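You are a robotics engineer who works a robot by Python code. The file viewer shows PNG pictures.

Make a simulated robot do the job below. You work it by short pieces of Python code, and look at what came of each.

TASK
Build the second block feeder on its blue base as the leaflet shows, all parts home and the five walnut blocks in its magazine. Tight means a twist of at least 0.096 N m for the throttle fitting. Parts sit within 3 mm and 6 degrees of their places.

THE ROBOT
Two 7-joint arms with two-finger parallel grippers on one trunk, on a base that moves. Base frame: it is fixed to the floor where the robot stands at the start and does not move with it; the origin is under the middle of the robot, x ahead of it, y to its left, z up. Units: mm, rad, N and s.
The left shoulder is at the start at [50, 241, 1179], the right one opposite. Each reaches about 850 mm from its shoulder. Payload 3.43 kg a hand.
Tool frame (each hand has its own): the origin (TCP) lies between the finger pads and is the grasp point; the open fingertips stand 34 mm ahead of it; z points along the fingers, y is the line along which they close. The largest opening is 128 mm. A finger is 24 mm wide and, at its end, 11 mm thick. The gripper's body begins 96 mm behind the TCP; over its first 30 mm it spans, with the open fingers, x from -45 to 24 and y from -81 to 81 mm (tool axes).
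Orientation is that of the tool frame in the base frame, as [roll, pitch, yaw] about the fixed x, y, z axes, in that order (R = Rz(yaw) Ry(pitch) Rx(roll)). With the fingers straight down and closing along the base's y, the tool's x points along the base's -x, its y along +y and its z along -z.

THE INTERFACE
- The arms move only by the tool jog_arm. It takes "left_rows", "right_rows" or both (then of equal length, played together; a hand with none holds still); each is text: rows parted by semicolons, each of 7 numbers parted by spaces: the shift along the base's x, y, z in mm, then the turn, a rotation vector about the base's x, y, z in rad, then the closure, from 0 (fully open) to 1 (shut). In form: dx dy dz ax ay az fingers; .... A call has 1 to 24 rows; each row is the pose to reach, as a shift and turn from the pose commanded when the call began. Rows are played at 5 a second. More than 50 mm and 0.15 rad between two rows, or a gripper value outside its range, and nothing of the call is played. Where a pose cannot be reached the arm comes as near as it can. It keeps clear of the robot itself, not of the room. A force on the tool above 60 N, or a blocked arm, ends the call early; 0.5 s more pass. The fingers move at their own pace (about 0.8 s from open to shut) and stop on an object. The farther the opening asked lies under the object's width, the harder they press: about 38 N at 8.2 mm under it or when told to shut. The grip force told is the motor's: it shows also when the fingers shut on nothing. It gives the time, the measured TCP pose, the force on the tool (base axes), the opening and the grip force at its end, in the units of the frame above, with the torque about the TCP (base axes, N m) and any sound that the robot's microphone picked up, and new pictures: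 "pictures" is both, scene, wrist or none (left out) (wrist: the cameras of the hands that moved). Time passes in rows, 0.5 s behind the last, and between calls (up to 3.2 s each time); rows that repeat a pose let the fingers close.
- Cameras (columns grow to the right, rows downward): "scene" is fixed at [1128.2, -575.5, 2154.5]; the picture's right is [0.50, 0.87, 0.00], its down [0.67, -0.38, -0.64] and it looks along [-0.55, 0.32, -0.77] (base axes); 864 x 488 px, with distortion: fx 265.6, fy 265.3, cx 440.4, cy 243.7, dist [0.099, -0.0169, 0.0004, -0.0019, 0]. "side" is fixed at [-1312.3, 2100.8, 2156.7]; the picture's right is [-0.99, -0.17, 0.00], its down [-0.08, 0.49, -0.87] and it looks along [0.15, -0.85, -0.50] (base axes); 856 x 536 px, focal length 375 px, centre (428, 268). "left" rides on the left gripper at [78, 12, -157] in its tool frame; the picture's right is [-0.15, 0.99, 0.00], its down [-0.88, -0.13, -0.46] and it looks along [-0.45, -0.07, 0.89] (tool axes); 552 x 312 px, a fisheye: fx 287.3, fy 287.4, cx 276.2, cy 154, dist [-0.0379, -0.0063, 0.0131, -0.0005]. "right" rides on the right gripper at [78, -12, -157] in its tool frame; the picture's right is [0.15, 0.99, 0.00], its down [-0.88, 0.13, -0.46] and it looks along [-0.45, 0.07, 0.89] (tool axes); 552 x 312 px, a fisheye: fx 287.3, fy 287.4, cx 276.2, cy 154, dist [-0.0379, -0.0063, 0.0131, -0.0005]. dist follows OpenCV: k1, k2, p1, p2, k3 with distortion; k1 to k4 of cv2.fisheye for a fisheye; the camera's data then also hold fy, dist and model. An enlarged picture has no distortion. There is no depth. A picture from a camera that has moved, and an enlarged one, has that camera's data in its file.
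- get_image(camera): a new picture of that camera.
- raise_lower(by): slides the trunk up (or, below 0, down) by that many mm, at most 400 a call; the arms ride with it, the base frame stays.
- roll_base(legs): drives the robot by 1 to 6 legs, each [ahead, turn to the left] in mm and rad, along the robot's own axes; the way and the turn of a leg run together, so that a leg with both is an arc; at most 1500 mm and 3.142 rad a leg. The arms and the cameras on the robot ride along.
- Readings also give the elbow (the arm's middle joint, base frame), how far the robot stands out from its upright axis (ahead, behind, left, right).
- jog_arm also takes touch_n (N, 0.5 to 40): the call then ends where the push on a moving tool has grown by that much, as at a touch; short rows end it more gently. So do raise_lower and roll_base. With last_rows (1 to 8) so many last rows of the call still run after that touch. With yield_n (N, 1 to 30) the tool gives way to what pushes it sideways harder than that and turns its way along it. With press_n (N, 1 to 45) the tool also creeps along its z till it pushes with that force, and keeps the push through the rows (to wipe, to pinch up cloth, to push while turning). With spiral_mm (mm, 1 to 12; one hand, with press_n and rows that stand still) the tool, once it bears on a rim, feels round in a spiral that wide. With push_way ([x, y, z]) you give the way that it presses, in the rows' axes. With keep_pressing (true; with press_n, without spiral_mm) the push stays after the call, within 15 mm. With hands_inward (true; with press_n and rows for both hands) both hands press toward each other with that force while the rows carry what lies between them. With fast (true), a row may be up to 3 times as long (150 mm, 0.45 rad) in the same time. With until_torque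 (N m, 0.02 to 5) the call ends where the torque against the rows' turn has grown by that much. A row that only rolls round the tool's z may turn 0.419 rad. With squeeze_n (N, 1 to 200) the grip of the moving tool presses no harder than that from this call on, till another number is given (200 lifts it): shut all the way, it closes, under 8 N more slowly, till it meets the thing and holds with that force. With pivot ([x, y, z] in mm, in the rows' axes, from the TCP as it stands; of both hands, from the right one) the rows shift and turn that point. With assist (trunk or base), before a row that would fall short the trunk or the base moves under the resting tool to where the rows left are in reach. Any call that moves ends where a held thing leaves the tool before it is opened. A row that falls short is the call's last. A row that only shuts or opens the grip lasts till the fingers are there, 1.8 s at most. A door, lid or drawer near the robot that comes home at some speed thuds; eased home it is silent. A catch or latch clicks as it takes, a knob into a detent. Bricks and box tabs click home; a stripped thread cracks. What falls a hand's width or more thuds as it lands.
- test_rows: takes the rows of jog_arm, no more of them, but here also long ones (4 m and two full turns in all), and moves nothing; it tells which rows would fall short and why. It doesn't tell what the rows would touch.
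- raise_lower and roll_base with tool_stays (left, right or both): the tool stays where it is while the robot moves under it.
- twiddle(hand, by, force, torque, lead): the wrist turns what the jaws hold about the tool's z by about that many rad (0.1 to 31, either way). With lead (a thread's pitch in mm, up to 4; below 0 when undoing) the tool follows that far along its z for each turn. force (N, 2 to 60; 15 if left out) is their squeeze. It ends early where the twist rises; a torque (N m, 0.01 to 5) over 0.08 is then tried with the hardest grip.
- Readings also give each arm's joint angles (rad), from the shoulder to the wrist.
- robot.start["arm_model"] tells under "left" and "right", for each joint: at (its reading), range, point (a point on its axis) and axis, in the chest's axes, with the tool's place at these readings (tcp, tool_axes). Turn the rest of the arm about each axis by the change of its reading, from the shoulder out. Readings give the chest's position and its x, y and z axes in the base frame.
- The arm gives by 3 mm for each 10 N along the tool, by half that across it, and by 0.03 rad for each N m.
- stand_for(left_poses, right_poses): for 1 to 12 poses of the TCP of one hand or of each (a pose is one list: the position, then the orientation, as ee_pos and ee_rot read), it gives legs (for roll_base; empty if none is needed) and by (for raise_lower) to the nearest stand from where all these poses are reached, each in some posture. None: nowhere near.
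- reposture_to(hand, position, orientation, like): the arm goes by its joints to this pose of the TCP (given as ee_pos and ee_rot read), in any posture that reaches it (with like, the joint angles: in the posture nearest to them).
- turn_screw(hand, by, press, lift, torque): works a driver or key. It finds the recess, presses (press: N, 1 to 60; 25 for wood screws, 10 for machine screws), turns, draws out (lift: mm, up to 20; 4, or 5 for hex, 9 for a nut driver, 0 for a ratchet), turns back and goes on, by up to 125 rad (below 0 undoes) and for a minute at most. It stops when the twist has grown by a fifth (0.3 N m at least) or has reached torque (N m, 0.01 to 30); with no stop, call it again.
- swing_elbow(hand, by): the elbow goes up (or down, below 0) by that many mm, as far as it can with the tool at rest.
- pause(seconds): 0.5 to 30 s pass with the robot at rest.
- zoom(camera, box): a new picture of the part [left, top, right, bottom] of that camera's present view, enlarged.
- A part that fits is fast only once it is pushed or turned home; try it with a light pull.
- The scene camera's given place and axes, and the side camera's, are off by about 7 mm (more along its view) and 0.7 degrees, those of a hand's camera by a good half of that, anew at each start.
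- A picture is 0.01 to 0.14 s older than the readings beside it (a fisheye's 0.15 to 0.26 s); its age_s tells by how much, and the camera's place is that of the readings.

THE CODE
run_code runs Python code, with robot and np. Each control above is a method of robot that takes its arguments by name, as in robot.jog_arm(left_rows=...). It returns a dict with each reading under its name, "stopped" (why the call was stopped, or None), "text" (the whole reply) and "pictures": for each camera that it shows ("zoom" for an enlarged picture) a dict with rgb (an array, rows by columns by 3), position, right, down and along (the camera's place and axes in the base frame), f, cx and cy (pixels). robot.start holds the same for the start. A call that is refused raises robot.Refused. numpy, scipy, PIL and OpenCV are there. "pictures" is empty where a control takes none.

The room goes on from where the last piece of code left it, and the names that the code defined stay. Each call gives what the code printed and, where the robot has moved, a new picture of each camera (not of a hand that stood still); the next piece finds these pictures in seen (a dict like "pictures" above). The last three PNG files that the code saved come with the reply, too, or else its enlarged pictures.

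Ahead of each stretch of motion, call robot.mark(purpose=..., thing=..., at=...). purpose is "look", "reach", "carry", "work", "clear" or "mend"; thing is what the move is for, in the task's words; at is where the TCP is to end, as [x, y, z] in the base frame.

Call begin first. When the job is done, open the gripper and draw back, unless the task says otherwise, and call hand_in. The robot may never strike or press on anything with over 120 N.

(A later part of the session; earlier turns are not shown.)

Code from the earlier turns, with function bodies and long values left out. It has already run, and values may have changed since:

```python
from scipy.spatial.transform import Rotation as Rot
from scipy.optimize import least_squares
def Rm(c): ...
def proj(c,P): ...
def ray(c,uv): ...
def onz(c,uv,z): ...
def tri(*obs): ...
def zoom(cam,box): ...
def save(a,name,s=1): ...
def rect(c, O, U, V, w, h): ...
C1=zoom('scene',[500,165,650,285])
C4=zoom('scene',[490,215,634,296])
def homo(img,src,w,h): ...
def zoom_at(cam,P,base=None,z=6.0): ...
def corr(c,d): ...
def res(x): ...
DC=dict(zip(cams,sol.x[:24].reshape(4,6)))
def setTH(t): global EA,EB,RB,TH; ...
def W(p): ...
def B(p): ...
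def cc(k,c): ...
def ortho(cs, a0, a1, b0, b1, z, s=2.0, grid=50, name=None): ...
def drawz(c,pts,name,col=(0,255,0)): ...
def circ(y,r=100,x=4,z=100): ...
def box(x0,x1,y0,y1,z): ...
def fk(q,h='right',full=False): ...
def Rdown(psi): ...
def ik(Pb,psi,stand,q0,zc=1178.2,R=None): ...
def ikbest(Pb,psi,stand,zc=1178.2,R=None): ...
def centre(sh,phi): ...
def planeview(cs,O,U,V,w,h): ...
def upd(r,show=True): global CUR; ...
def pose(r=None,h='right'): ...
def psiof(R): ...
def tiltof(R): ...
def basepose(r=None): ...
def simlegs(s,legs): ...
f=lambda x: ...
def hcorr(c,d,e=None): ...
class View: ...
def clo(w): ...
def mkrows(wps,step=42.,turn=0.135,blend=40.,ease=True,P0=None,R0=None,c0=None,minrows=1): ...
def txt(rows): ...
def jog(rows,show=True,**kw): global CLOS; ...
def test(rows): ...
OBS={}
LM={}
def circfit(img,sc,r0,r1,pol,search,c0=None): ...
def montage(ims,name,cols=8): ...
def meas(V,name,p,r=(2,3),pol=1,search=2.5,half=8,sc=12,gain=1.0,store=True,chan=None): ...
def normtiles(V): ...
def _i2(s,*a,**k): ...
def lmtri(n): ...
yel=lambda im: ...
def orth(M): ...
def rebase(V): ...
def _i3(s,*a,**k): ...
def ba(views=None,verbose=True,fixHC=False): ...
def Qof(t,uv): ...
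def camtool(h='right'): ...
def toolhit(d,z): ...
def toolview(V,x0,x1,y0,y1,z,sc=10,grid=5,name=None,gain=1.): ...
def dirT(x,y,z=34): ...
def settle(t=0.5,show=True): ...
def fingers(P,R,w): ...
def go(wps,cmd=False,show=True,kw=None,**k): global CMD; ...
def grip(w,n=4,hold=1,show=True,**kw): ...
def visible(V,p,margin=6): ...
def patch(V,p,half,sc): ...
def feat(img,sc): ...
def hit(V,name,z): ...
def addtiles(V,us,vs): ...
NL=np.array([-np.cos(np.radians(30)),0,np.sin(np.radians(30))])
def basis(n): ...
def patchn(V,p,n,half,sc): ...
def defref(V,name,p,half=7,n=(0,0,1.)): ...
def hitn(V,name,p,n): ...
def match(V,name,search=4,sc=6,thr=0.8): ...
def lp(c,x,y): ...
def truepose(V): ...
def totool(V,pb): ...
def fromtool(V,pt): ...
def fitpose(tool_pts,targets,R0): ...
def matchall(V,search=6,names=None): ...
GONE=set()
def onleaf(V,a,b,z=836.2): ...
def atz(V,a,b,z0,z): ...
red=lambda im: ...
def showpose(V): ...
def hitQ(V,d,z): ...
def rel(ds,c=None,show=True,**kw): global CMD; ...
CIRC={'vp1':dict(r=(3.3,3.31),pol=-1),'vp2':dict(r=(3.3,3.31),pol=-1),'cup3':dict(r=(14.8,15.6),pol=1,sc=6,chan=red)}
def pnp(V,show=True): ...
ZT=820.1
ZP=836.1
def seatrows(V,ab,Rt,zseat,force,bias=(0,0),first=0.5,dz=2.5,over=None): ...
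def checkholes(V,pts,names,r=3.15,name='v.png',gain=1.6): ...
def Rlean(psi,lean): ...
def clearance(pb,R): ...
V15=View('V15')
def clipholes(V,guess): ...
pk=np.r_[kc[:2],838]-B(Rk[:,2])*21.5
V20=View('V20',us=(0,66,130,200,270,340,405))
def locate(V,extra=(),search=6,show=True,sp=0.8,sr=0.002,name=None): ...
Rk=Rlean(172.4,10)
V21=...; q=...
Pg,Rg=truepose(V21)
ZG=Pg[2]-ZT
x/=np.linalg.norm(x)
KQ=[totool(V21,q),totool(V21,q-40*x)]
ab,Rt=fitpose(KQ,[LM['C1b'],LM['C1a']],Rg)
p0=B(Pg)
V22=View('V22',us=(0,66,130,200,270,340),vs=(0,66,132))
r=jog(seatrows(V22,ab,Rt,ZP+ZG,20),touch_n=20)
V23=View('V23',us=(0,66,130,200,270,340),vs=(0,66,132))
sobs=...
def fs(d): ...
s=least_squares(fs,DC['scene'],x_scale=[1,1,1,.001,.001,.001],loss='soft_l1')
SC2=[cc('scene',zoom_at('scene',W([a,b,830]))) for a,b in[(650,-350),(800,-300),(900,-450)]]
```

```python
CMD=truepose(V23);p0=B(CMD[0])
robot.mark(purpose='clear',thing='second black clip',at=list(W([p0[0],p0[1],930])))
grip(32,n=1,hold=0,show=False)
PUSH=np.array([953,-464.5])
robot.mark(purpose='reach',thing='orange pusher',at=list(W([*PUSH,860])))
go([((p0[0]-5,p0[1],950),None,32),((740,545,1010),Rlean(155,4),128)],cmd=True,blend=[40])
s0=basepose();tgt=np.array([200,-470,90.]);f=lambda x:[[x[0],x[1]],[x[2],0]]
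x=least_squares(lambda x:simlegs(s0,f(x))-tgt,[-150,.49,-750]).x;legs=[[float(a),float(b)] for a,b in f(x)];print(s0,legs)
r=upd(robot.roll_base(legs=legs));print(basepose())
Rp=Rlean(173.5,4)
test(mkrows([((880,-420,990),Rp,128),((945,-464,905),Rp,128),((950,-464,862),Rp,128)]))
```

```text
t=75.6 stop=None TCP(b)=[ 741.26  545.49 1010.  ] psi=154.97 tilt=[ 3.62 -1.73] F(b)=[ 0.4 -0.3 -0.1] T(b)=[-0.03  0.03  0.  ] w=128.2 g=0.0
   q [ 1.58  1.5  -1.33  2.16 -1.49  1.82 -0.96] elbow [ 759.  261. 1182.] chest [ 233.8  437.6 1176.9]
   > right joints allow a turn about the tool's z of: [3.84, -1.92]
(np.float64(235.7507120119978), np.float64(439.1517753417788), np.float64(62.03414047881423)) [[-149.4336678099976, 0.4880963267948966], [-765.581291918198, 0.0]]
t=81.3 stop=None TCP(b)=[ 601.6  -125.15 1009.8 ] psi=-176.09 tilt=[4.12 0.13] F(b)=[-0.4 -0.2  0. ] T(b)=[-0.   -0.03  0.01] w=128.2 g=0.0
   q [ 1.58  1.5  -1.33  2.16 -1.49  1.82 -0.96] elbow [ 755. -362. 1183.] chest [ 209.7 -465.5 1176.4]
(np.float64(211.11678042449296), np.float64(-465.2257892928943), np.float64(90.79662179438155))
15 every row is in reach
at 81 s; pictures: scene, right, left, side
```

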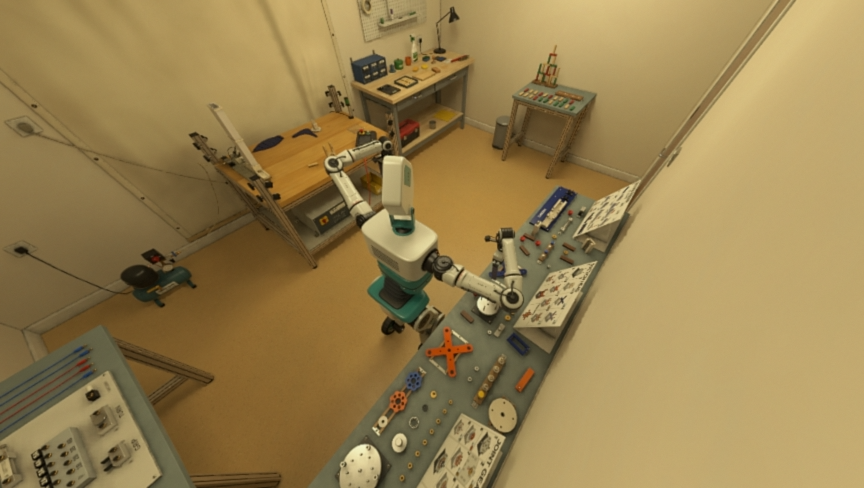

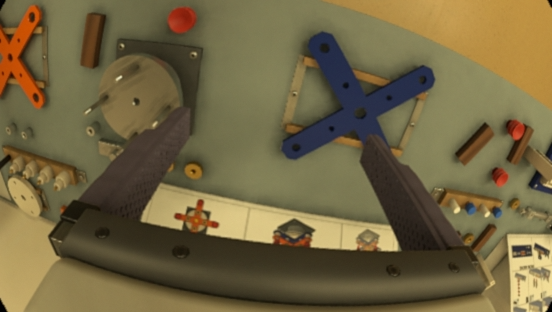

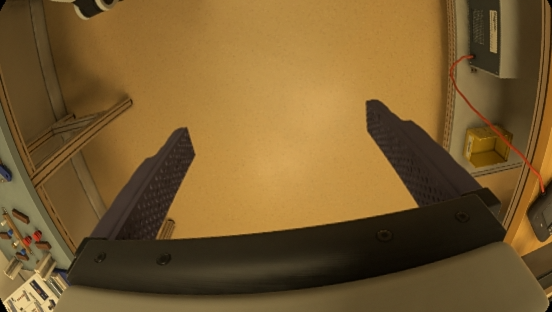

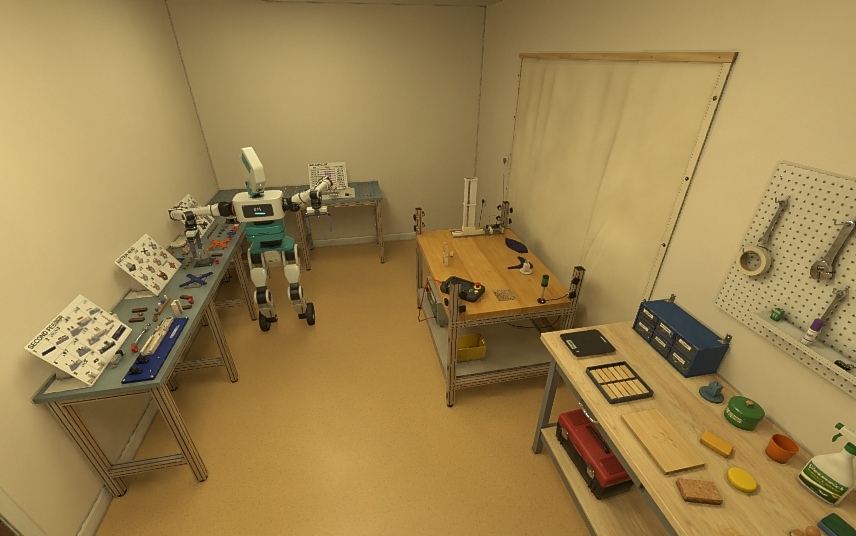

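```python
V24=View('V24');locate(V24,['nut','spc'],sp=2,sr=0.005)
CMD=truepose(V24)
go([((790,-400,1000),Rp,128),((935,-463,955),Rp,128),((948,-464,897),Rp,128)],cmd=True,blend=[90,30])
settle()
V25=View('V25');V25.sp=0.8
V25.top(790,1020,-580,-290,834,sc=5,grid=10,name='v.png');
```

```text
dropped spc 1.84
  res {'sc': 0.03, 'sf': 0.02, 'nut': 0.02}
V24 true [ 601.4   -124.449 1009.59 ] psi -176.09 tilt [4.066 0.213] read [ 601.598 -125.146 1009.8  ]
t=84.8 stop=None TCP(b)=[ 947.7 -463.9  897.8] psi=173.43 tilt=[ 3.84 -0.71] F(b)=[-0.8 -0.3 -0.4] T(b)=[0.02 0.   0.02] w=128.2 g=0.0
   q [ 1.65  2.4  -1.68  1.43 -1.67  1.46 -2.4 ] elbow [ 676. -621. 1154.] chest [ 209.  -466.2 1173.4]
   > right joints allow a turn about the tool's z of: [5.585, -0.524]
t=85.3 stop=None TCP(b)=[ 947.74 -463.81  898.1 ] psi=173.54 tilt=[ 3.97 -0.6 ] F(b)=[-0.6 -0.5  0.3] T(b)=[ 0.   -0.02 -0.02] w=128.2 g=0.0
   q [ 1.65  2.4  -1.68  1.44 -1.67  1.45 -2.4 ] elbow [ 676. -621. 1154.] chest [ 209.1 -466.4 1173.4]
at 85 s; pictures: scene, right, side, v.png
```

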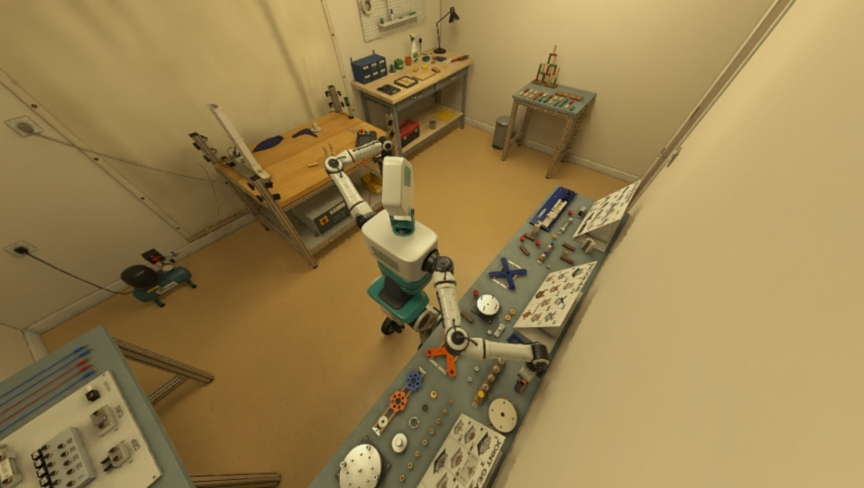

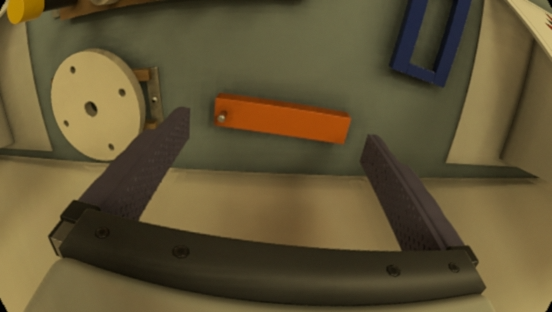

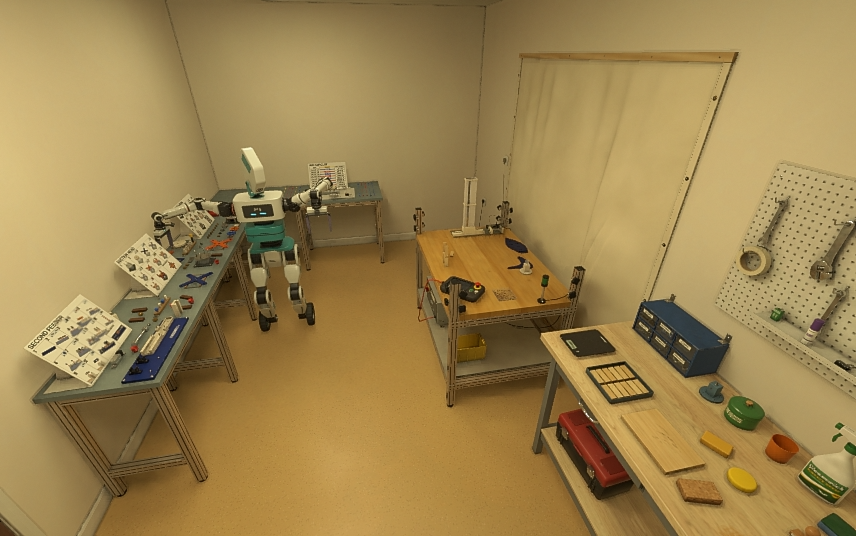

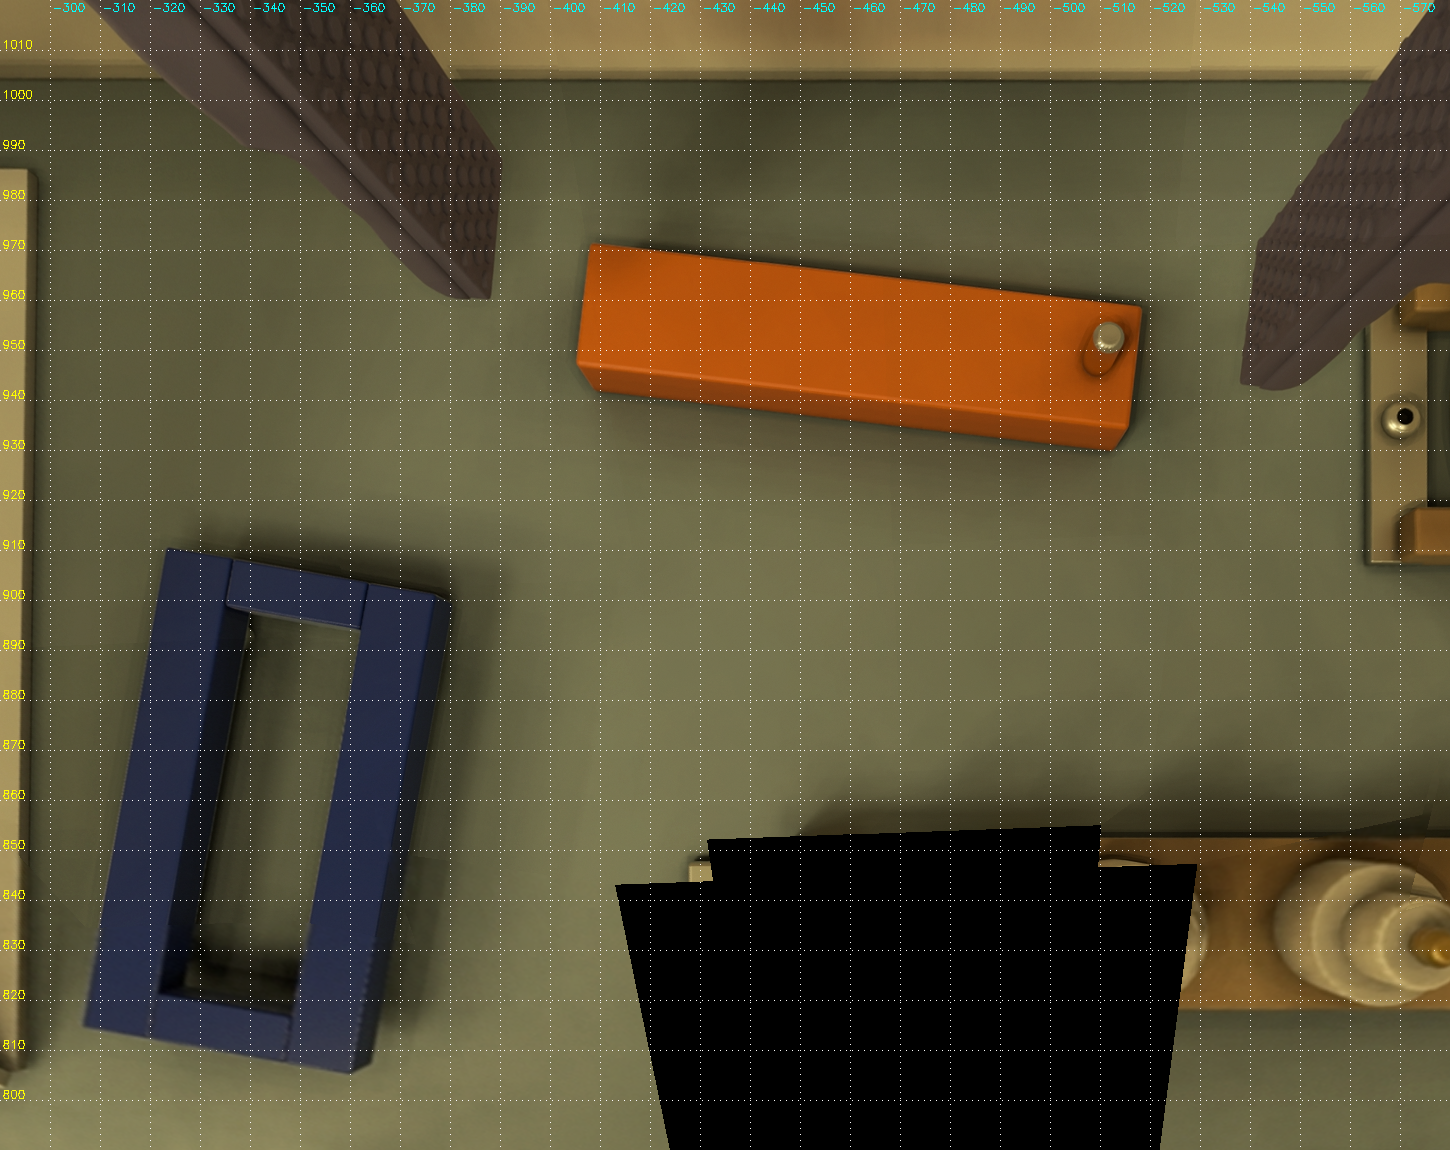

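```python
Rp=Rlean(173.4,4);pc=np.array([953.0,-461.8,831]);pp=pc-B(Rp[:,2])*28;print(pp)
CMD=truepose(V25)
r=go([(pp,Rp,128)],cmd=True,step=12,kw=dict(touch_n=4))
V26=View('V26',us=(100,166,232,298,364),vs=(33,99,165))
toolview(V26,-40,40,-80,80,V26.P[2]-834.1,sc=10,grid=5,name='v.png');
```

```text
[ 951.06  -461.576  858.932]
t=87.4 stop=None TCP(b)=[ 952.31 -461.05  860.2 ] psi=173.43 tilt=[ 3.96 -0.66] F(b)=[-1.   0.4  0.5] T(b)=[ 0.01  0.01 -0.02] w=128.2 g=0.1
   q [ 1.69  2.37 -1.8   1.39 -1.68  1.36 -2.4 ] elbow [ 682. -612. 1144.] chest [ 209.1 -466.4 1173.4]
   > right joints allow a turn about the tool's z of: [5.934, -0.524]
at 87 s; pictures: scene, right, side, v.png
```

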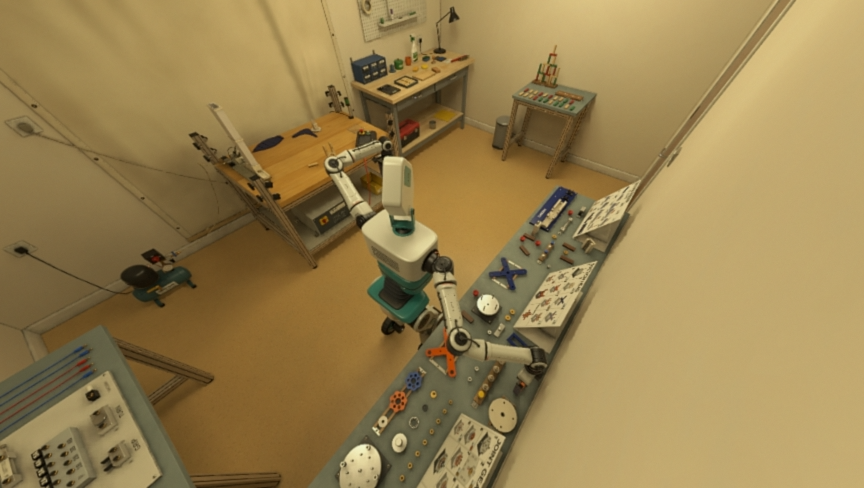

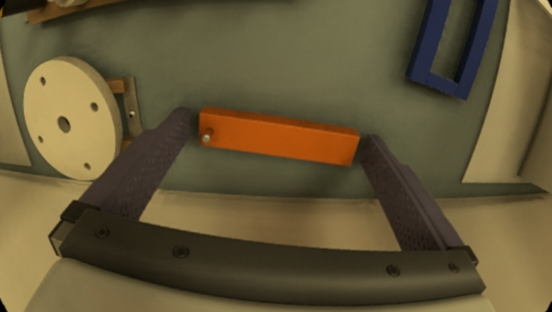

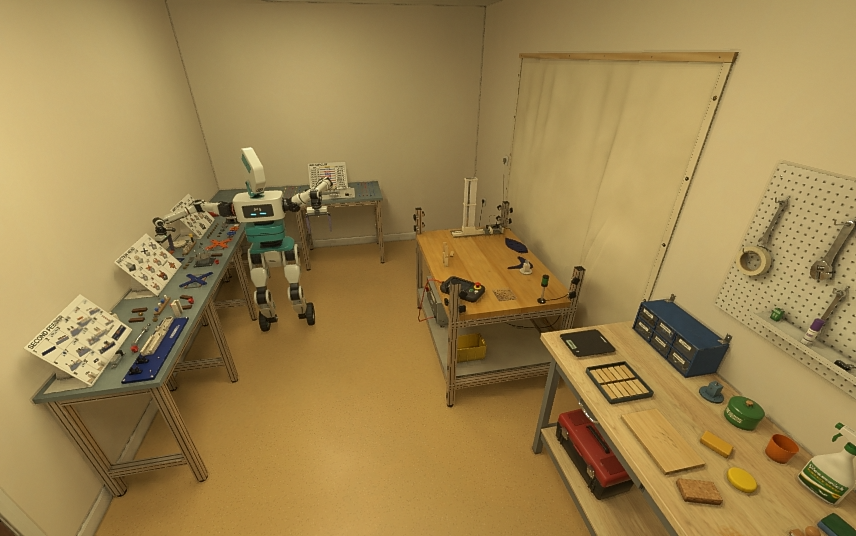

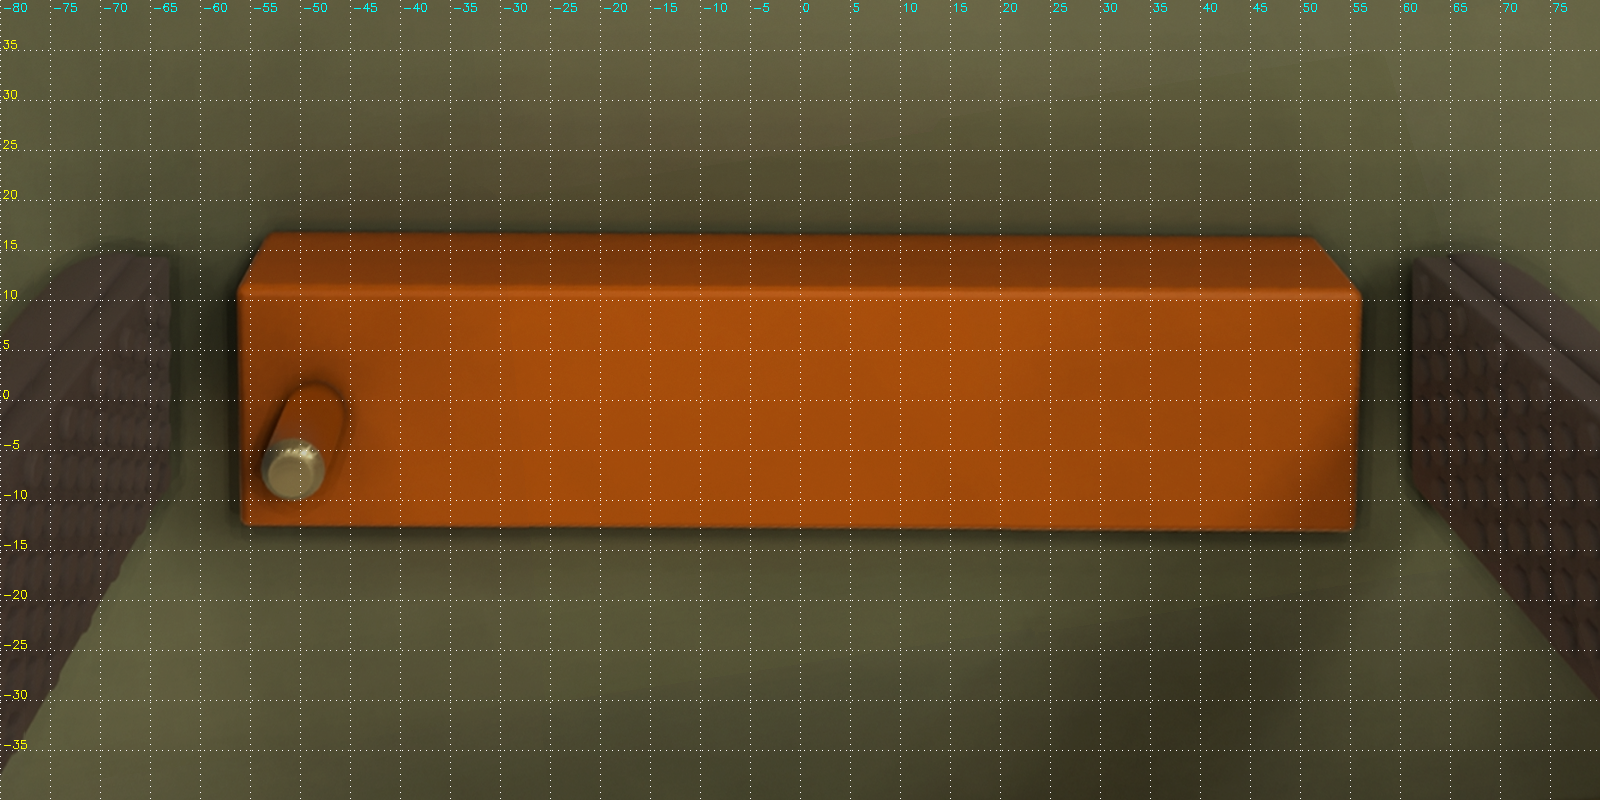

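```python
grip(98,n=2,hold=2)
V27=View('V27',us=(100,166,232,298,364),vs=(33,99,165))
V27.top(915,990,-540,-390,834.1,sc=10,grid=5,name='v.png');showpose(V27)
# plan view on the leaflet, rectified on its four corner screws
img=patchn(V15,[826,548,868],NL,62,14);save(img[500:1300],'v2.png')
```

```text
t=88.7 stop=None TCP(b)=[ 952.05 -461.17  860.3 ] psi=173.49 tilt=[ 4.38 -0.47] F(b)=[-0.2  0.7 -0.1] T(b)=[0.03 0.01 0.  ] w=110.8 g=38.1
   q [ 1.7   2.38 -1.8   1.4  -1.69  1.35 -2.4 ] elbow [ 681. -616. 1143.] chest [ 209.1 -466.4 1173.4]
   > right joints allow a turn about the tool's z of: [5.934, -0.524]
V27 true [ 952.053 -461.169  860.3  ] psi 173.49 tilt [ 4.383 -0.466] read [ 952.053 -461.169  860.3  ]
at 89 s; pictures: scene, right, side, v.png, v2.png
```

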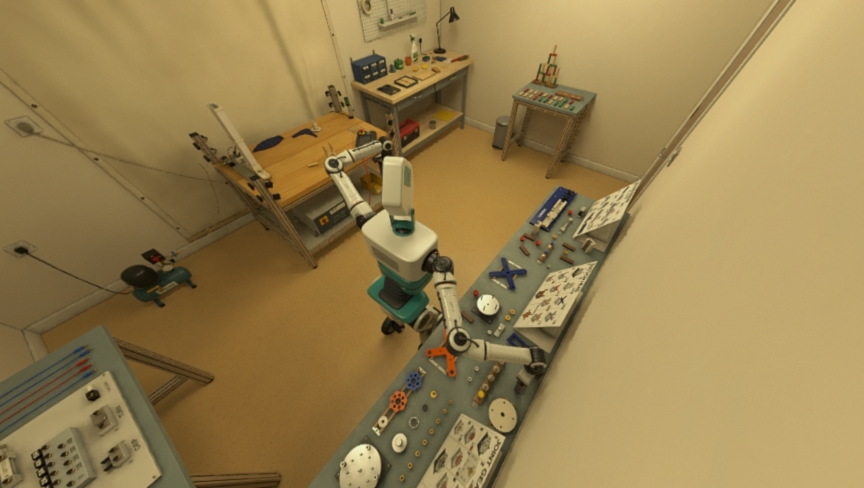

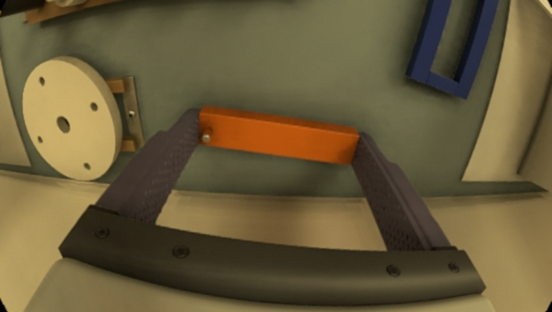

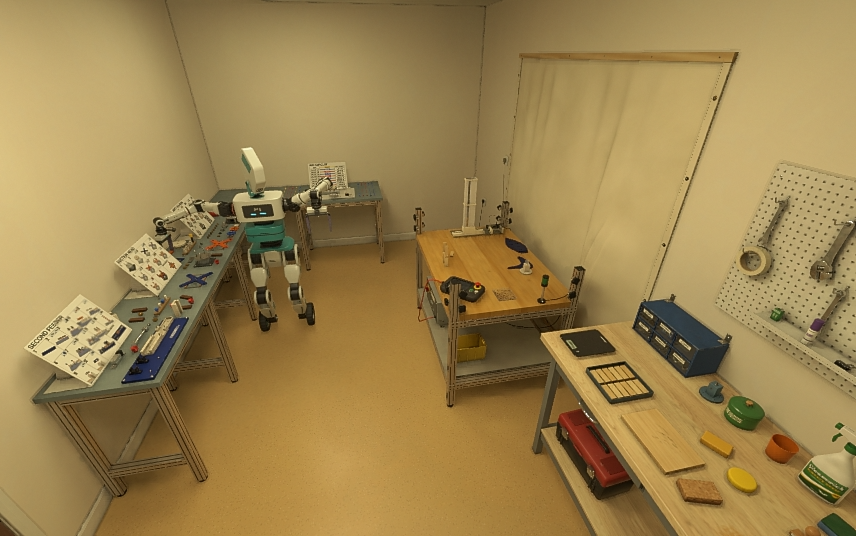

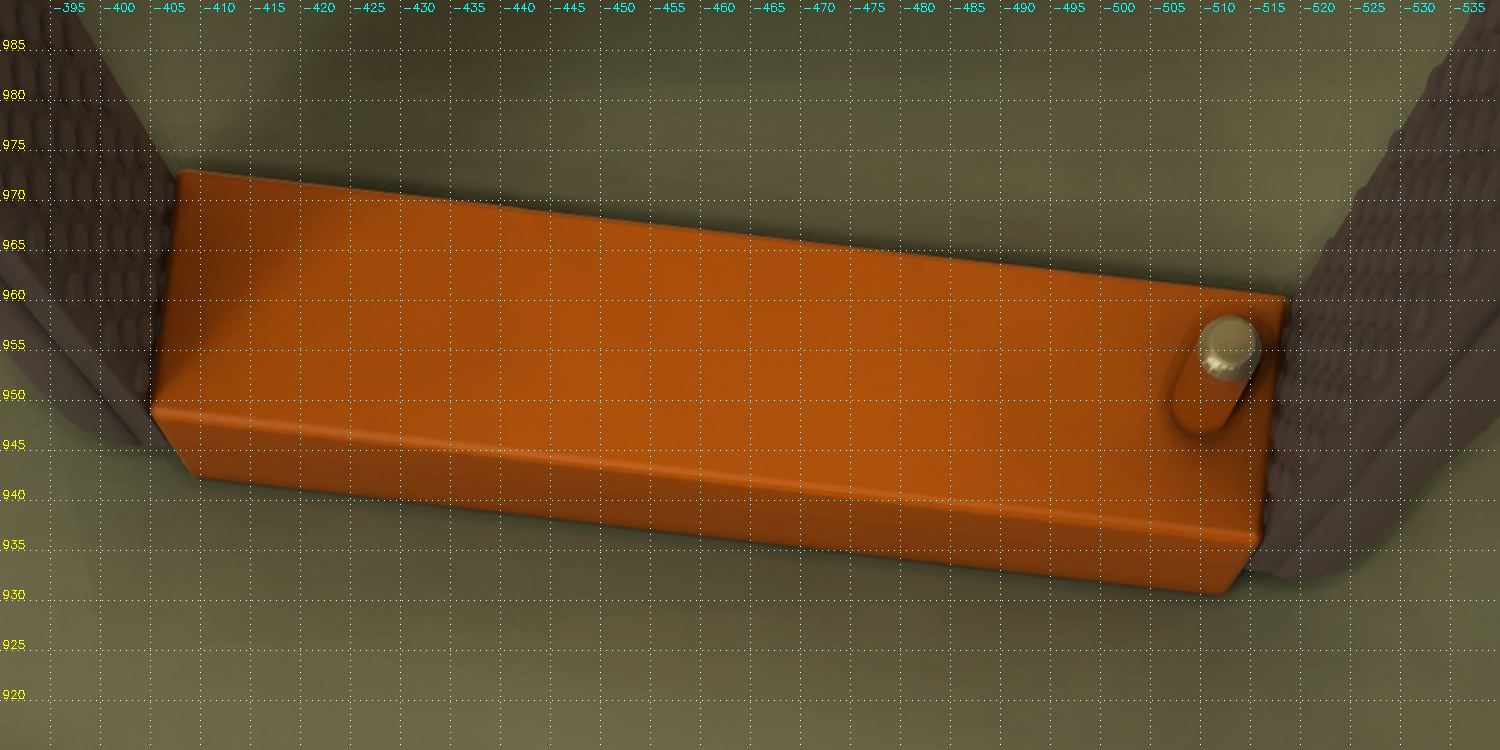

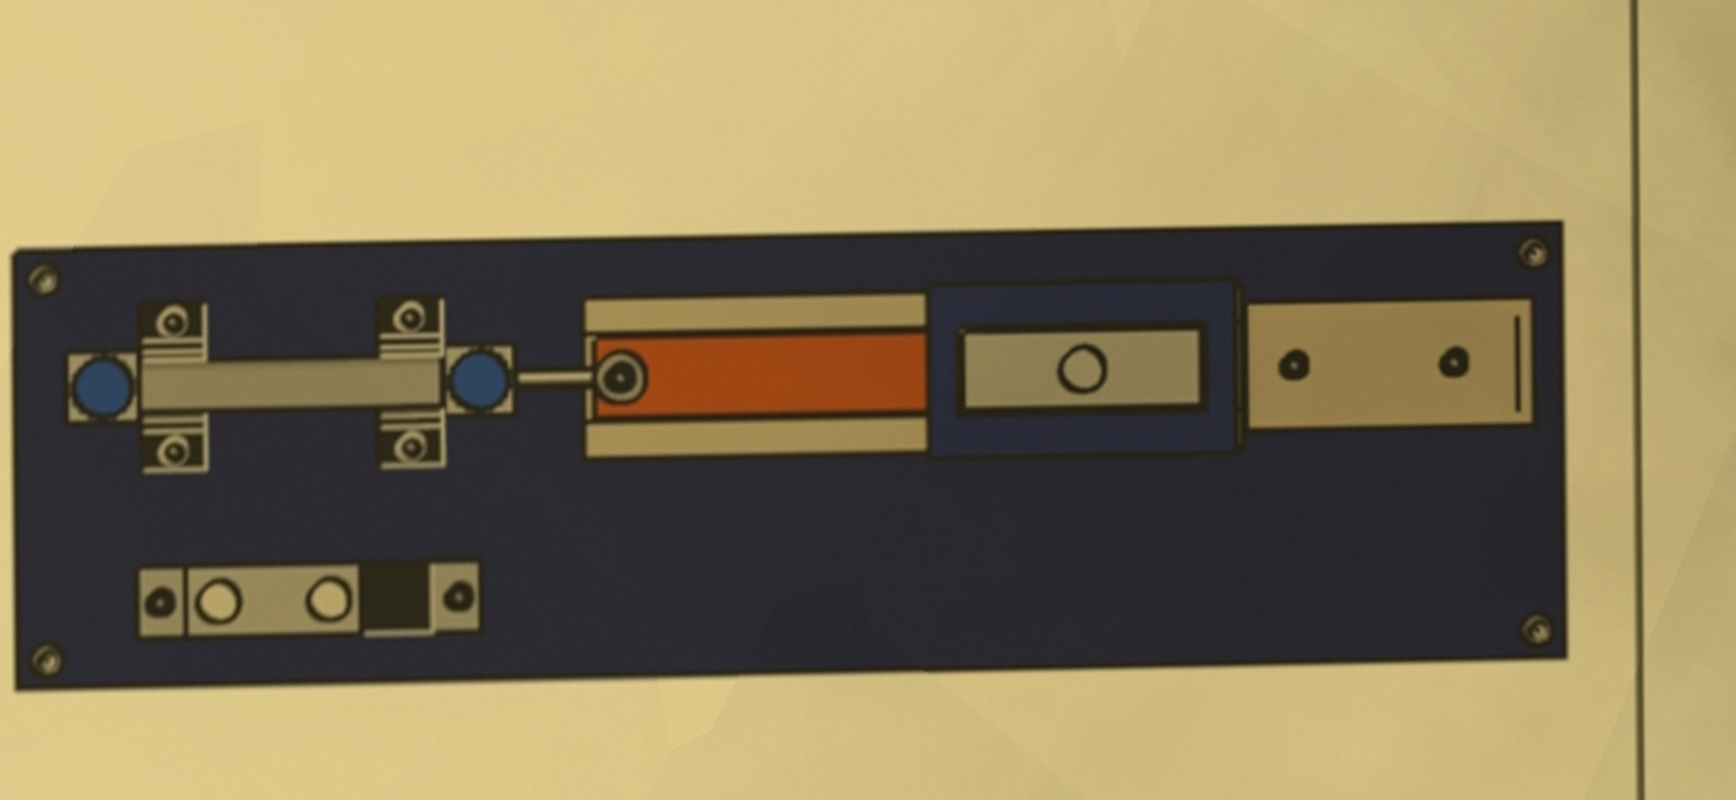

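```python
C=B(V27.cam()['position']);sc_=lambda a,b: C+(np.array([a,b,834.1])-C)*110.8/111.7
e1,e2,pinb=sc_(948.15,-517.25),sc_(961,-406.35),sc_(949.6,-510.3);print(e1,e2,pinb,np.linalg.norm(e1-e2))
PQ=[totool(V27,e1),totool(V27,e2)];PPIN=totool(V27,pinb);print(PQ,PPIN)
Pg,Rg=truepose(V27);ZG=Pg[2]-(e1[2]-14);print(ZG)
axA=lambda b: LM['P3'][0]+(b-LM['P3'][1])*(LM['P4'][0]-LM['P3'][0])/(LM['P4'][1]-LM['P3'][1])
off=np.linalg.norm((pinb-e1)[:2]);b1=726.3+off
ab,Rt=fitpose(PQ,[[axA(b1),b1],[axA(b1-110.8),b1-110.8]],Rg);print(ab,psiof(Rt),off)
CMD=pose();p0=B(CMD[0]);Rtr=Rot.from_euler('z',45,degrees=True).as_matrix()@Rt
robot.mark(purpose='carry',thing='orange pusher into the guide channel',at=list(W([*ab,845.3+ZG])))
wp=[((p0[0]-8,p0[1],925),None,None),((830,-420,985),Rot.from_euler('z',-35,degrees=True).as_matrix()@Rg,None),((610,-140,1000),Rtr,None)]
test(mkrows(wp,blend=[35,80]))
go(wp,cmd=True,blend=[35,80])
s0=basepose();tgt=np.array([244,485,45.]);f=lambda x:[[x[0],x[1]],[x[2],x[3]]]
x=least_squares(lambda x:np.r_[simlegs(s0,f(x))-tgt,0.01*(x[2]-110)],[800,0,110,-.78]).x;legs=[[float(a),float(b)] for a,b in f(x)];print(s0,legs)
r=upd(robot.roll_base(legs=legs));print(basepose())
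```

```text
[ 947.442 -516.822  835.502] [ 960.189 -406.816  835.502] [ 948.881 -509.928  835.502] 110.74245104580797
[array([  0.179, -55.831,  24.825]), array([-0.003, 54.911, 24.905])] [ -0.466 -48.818  24.879]
38.79814323684366
[622.962 677.498] 0.030073605380421302 7.04244391179975
20 every row is in reach
t=93.2 stop=None TCP(b)=[ 610.79 -141.25  998.5 ] psi=45.02 tilt=[-2.65 -2.61] F(b)=[ 0.1 -0.  -0.2] T(b)=[ 0.    0.   -0.02] w=110.8 g=38.5
   q [ 1.34  1.59 -1.15  2.12 -1.4   1.75  1.35] elbow [ 760. -390. 1181.] chest [ 209.7 -465.6 1177.6]
   > right joints allow a turn about the tool's z of: [1.571, -4.363]
(np.float64(211.10396107762188), np.float64(-465.54175711458794), np.float64(90.79662179438155)) [[840.8442317871903, 3.033060454544965e-13], [121.7008197484762, -0.7993502744451546]]
t=100.1 stop=None TCP(b)=[753.82 433.04 999.  ] psi=-1.28 tilt=[-4.01 -0.23] F(b)=[-0.1 -0.3 -1.1] T(b)=[ 0.01 -0.01 -0.02] w=110.8 g=37.6
   q [ 1.34  1.59 -1.14  2.12 -1.4   1.76  1.36] elbow [ 678.  155. 1183.] chest [ 243.9  496.4 1177.4]
(np.float64(244.79080009989815), np.float64(493.47411703801833), np.float64(45.13188552245494))
at 100 s; pictures: scene, right, left, side
```

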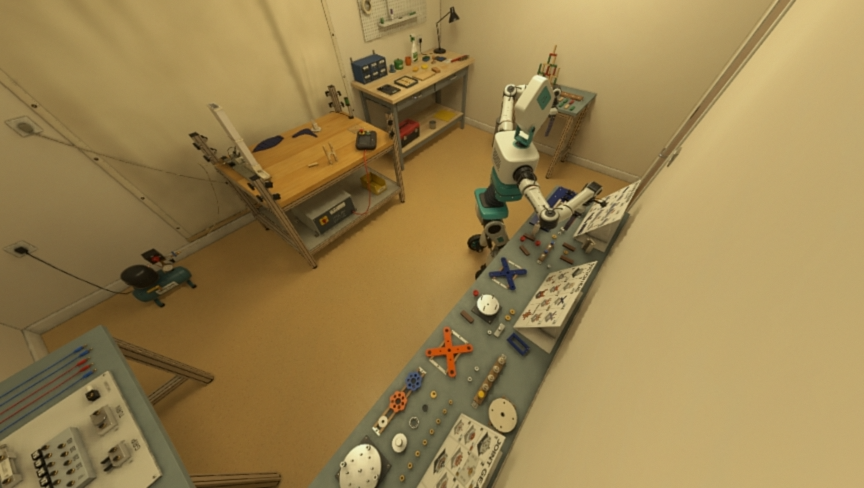

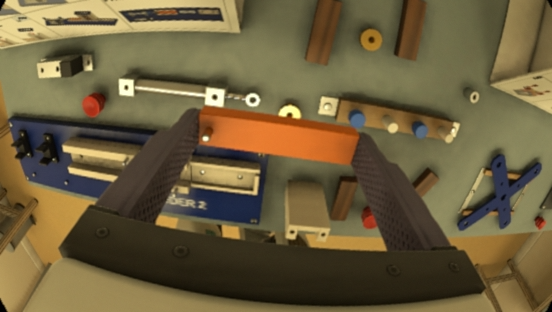

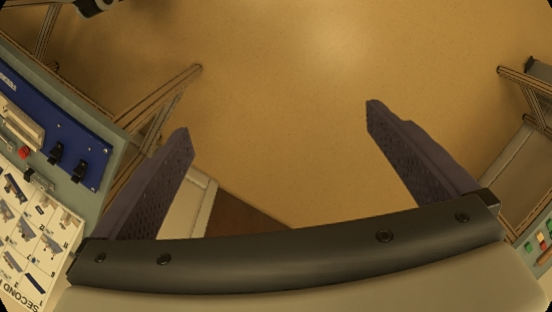

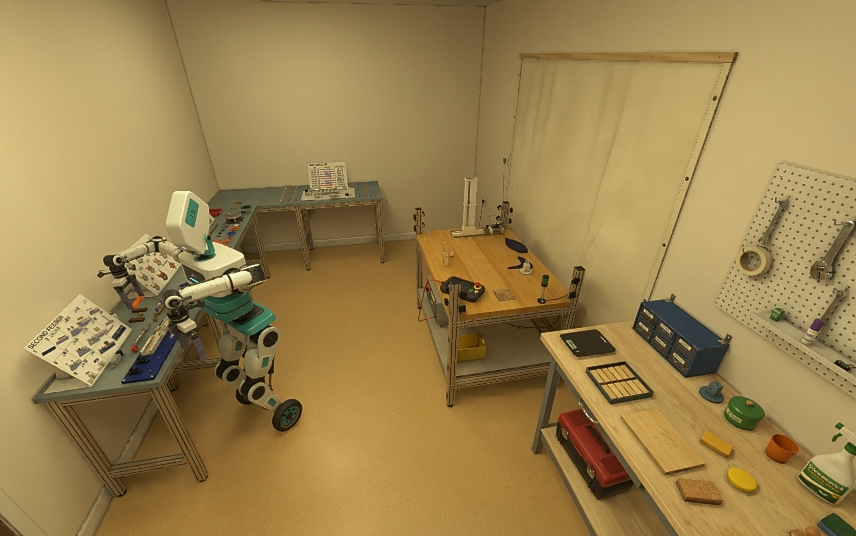

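```python
V28=View('V28');locate(V28,['nut2','eye','cup3','spc','vp1','vp2','Va'],sp=2,sr=0.005)
CMD=truepose(V28)
go([((ab[0]+4,ab[1]-12,945),Rt,None),((*ab,866.5+ZG),Rt,None)],cmd=True,blend=30)
settle()
V29=View('V29');locate(V29,['eye','cup3','Va','Vb','nut'])
pl=lambda V:[np.array([fromtool(V,PQ[0]+[s,0,0])for s in(-12.2,12.2)]+[fromtool(V,PQ[1]+[s,0,0])for s in(12.2,-12.2)]+[fromtool(V,PQ[0]+[-12.2,0,0])])]
V29.top(540,720,520,820,862.3,sc=5.5,grid=10,name='v.png',lines=pl(V29));
```

```text
res {'tR': 0.13, 't2': 0.12, 's9': 0.03, 'sc': 0.12, 'fa': 0.05, 'fb': 0.04, 'fc': 0.09, 'fd': 0.08, 'fe': 0.08, 'fg': 0.01, 'fi': 0.08, 'nut2': 0.08, 'eye': 0.14, 'cup3': 0.29, 'spc': 0.05, 'vp1': 0.09, 'vp2': 0.13, 'Va': 0.3}
V28 true [752.529 432.898 998.351] psi -1.21 tilt [-4.038 -0.201] read [753.815 433.04  999.   ]
t=102.4 stop=None TCP(b)=[622.09 678.03 905.  ] psi=0.15 tilt=[-4.58  0.02] F(b)=[ 0.7 -0.7 -0.8] T(b)=[ 0.01  0.01 -0.04] w=110.8 g=37.7
   q [ 1.26  0.7  -1.33  1.97 -1.7   1.66  2.01] elbow [ 752.  399. 1108.] chest [ 243.7  496.6 1177.5]
   > right joints allow a turn about the tool's z of: [1.047, -4.887]
t=102.9 stop=None TCP(b)=[621.99 677.75 905.  ] psi=0.15 tilt=[-4.58 -0.1 ] F(b)=[-0.6  0.2  0.2] T(b)=[-0.02 -0.02 -0.01] w=110.8 g=38.0
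   q [ 1.26  0.7  -1.33  1.97 -1.7   1.66  2.01] elbow [ 752.  399. 1108.] chest [ 243.7  496.6 1177.5]
  dropped Va 1.39
  res {'tF': 0.02, 'tFb': 0.05, 'eye': 0.03, 'Vb': 0.02, 'nut': 0.09}
V29 true [621.651 676.568 904.594] psi 0.20 tilt [-4.61  -0.045] read [621.988 677.748 905.   ]
at 103 s; pictures: scene, right, side, v.png
```

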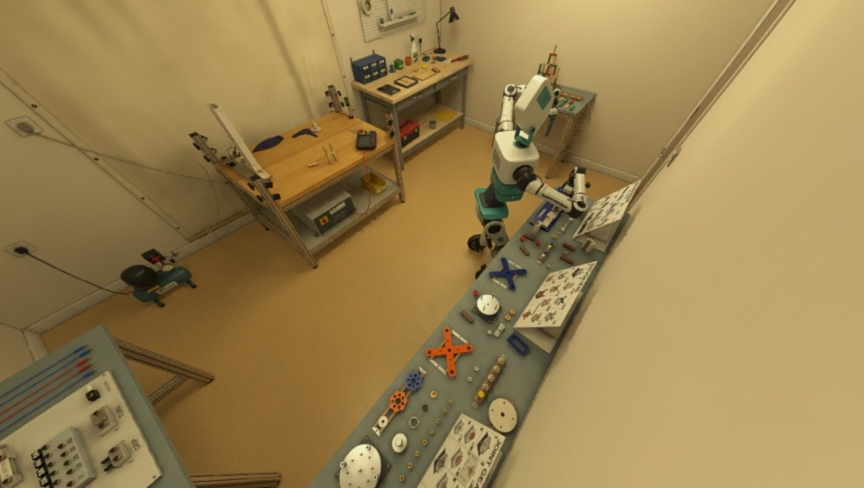

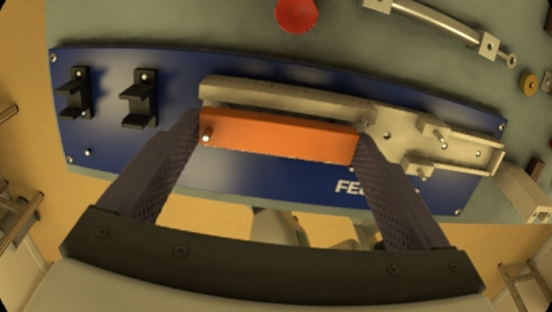

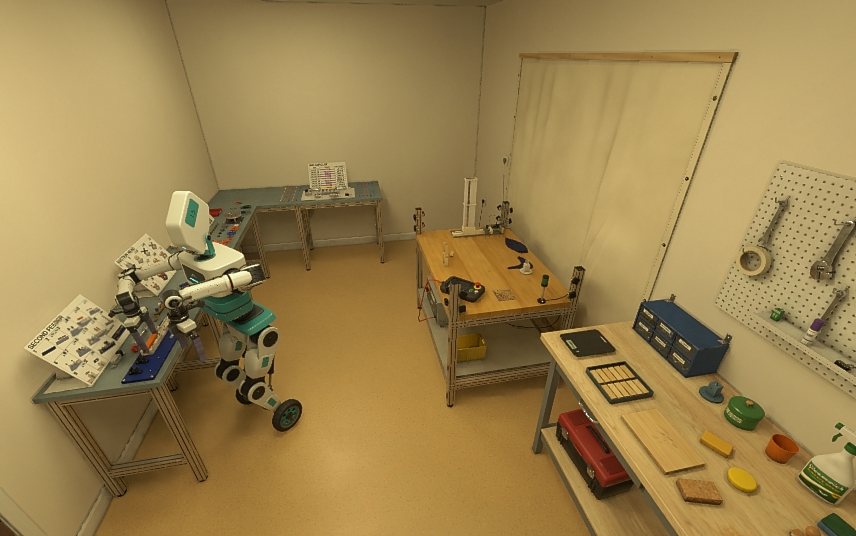

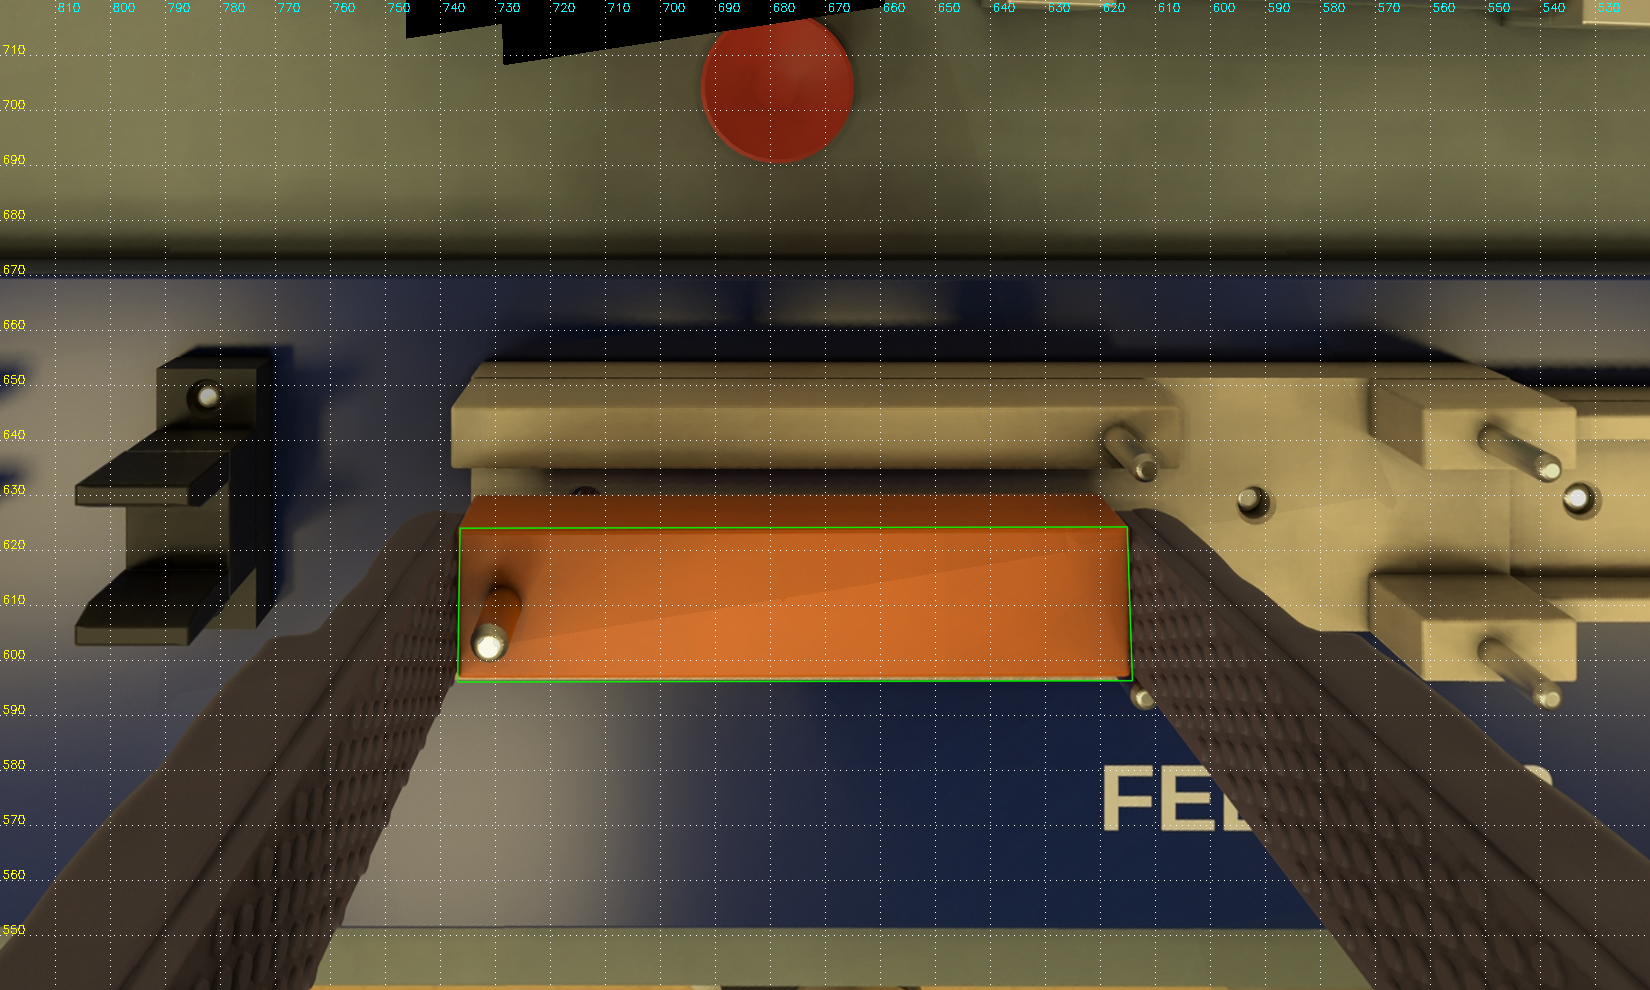

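```python
print(fromtool(V29,PQ[0]),fromtool(V29,PQ[1]),axA(680))
r=jog(seatrows(V29,ab,Rt,845.3+ZG,5,dz=3,over=4),touch_n=5)
V30=View('V30',us=(0,66,130,200,270,340,405,472),vs=(0,66,132));locate(V30,['eye','cup3','Vb','nut'])
print('pin',fromtool(V30,PPIN),'ends',fromtool(V30,PQ[0]),fromtool(V30,PQ[1]))
V30.top(580,680,590,770,859.3,sc=9,grid=10,name='v.png');
```

```text
[619.637 732.38  879.807] [619.836 621.638 879.798] 621.1392494456665
correct [1.31 0.93] turn [-0.   -0.2  -0.17] to go 20.5
t=105.3 stop=stopped in row 9 (right hand): the force on the tool changed by as much as was asked; the commanded pose now lies on the row's line, as far along as the tool got TCP(b)=[624.3  678.48 885.8 ] psi=-0.13 tilt=[-3.95 -0.02] F(b)=[-0.5  0.3  1.3] T(b)=[-0.03  0.04  0.03] w=110.8 g=38.1
   q [ 1.23  0.7  -1.35  1.95 -1.74  1.63  2.  ] elbow [ 746.  398. 1096.] chest [ 243.7  496.7 1177.5]
   > right joints allow a turn about the tool's z of: [1.047, -4.887]
   > stopped in row 9 (right hand): the force on the tool changed by as much as was asked; the commanded pose now lies on the row's line, as far along as the tool got
  res {'tF': 0.06, 'tFb': 0.09, 'eye': 0.08, 'Vb': 0.08, 'nut': 0.07}
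V30 true [623.86  677.384 885.227] psi -0.07 tilt [-4.045 -0.043] read [624.297 678.477 885.8  ]
pin [621.699 726.185 860.402] ends [622.354 733.196 860.404] [622.032 622.454 860.431]
at 105 s; pictures: scene, right, side, v.png
```

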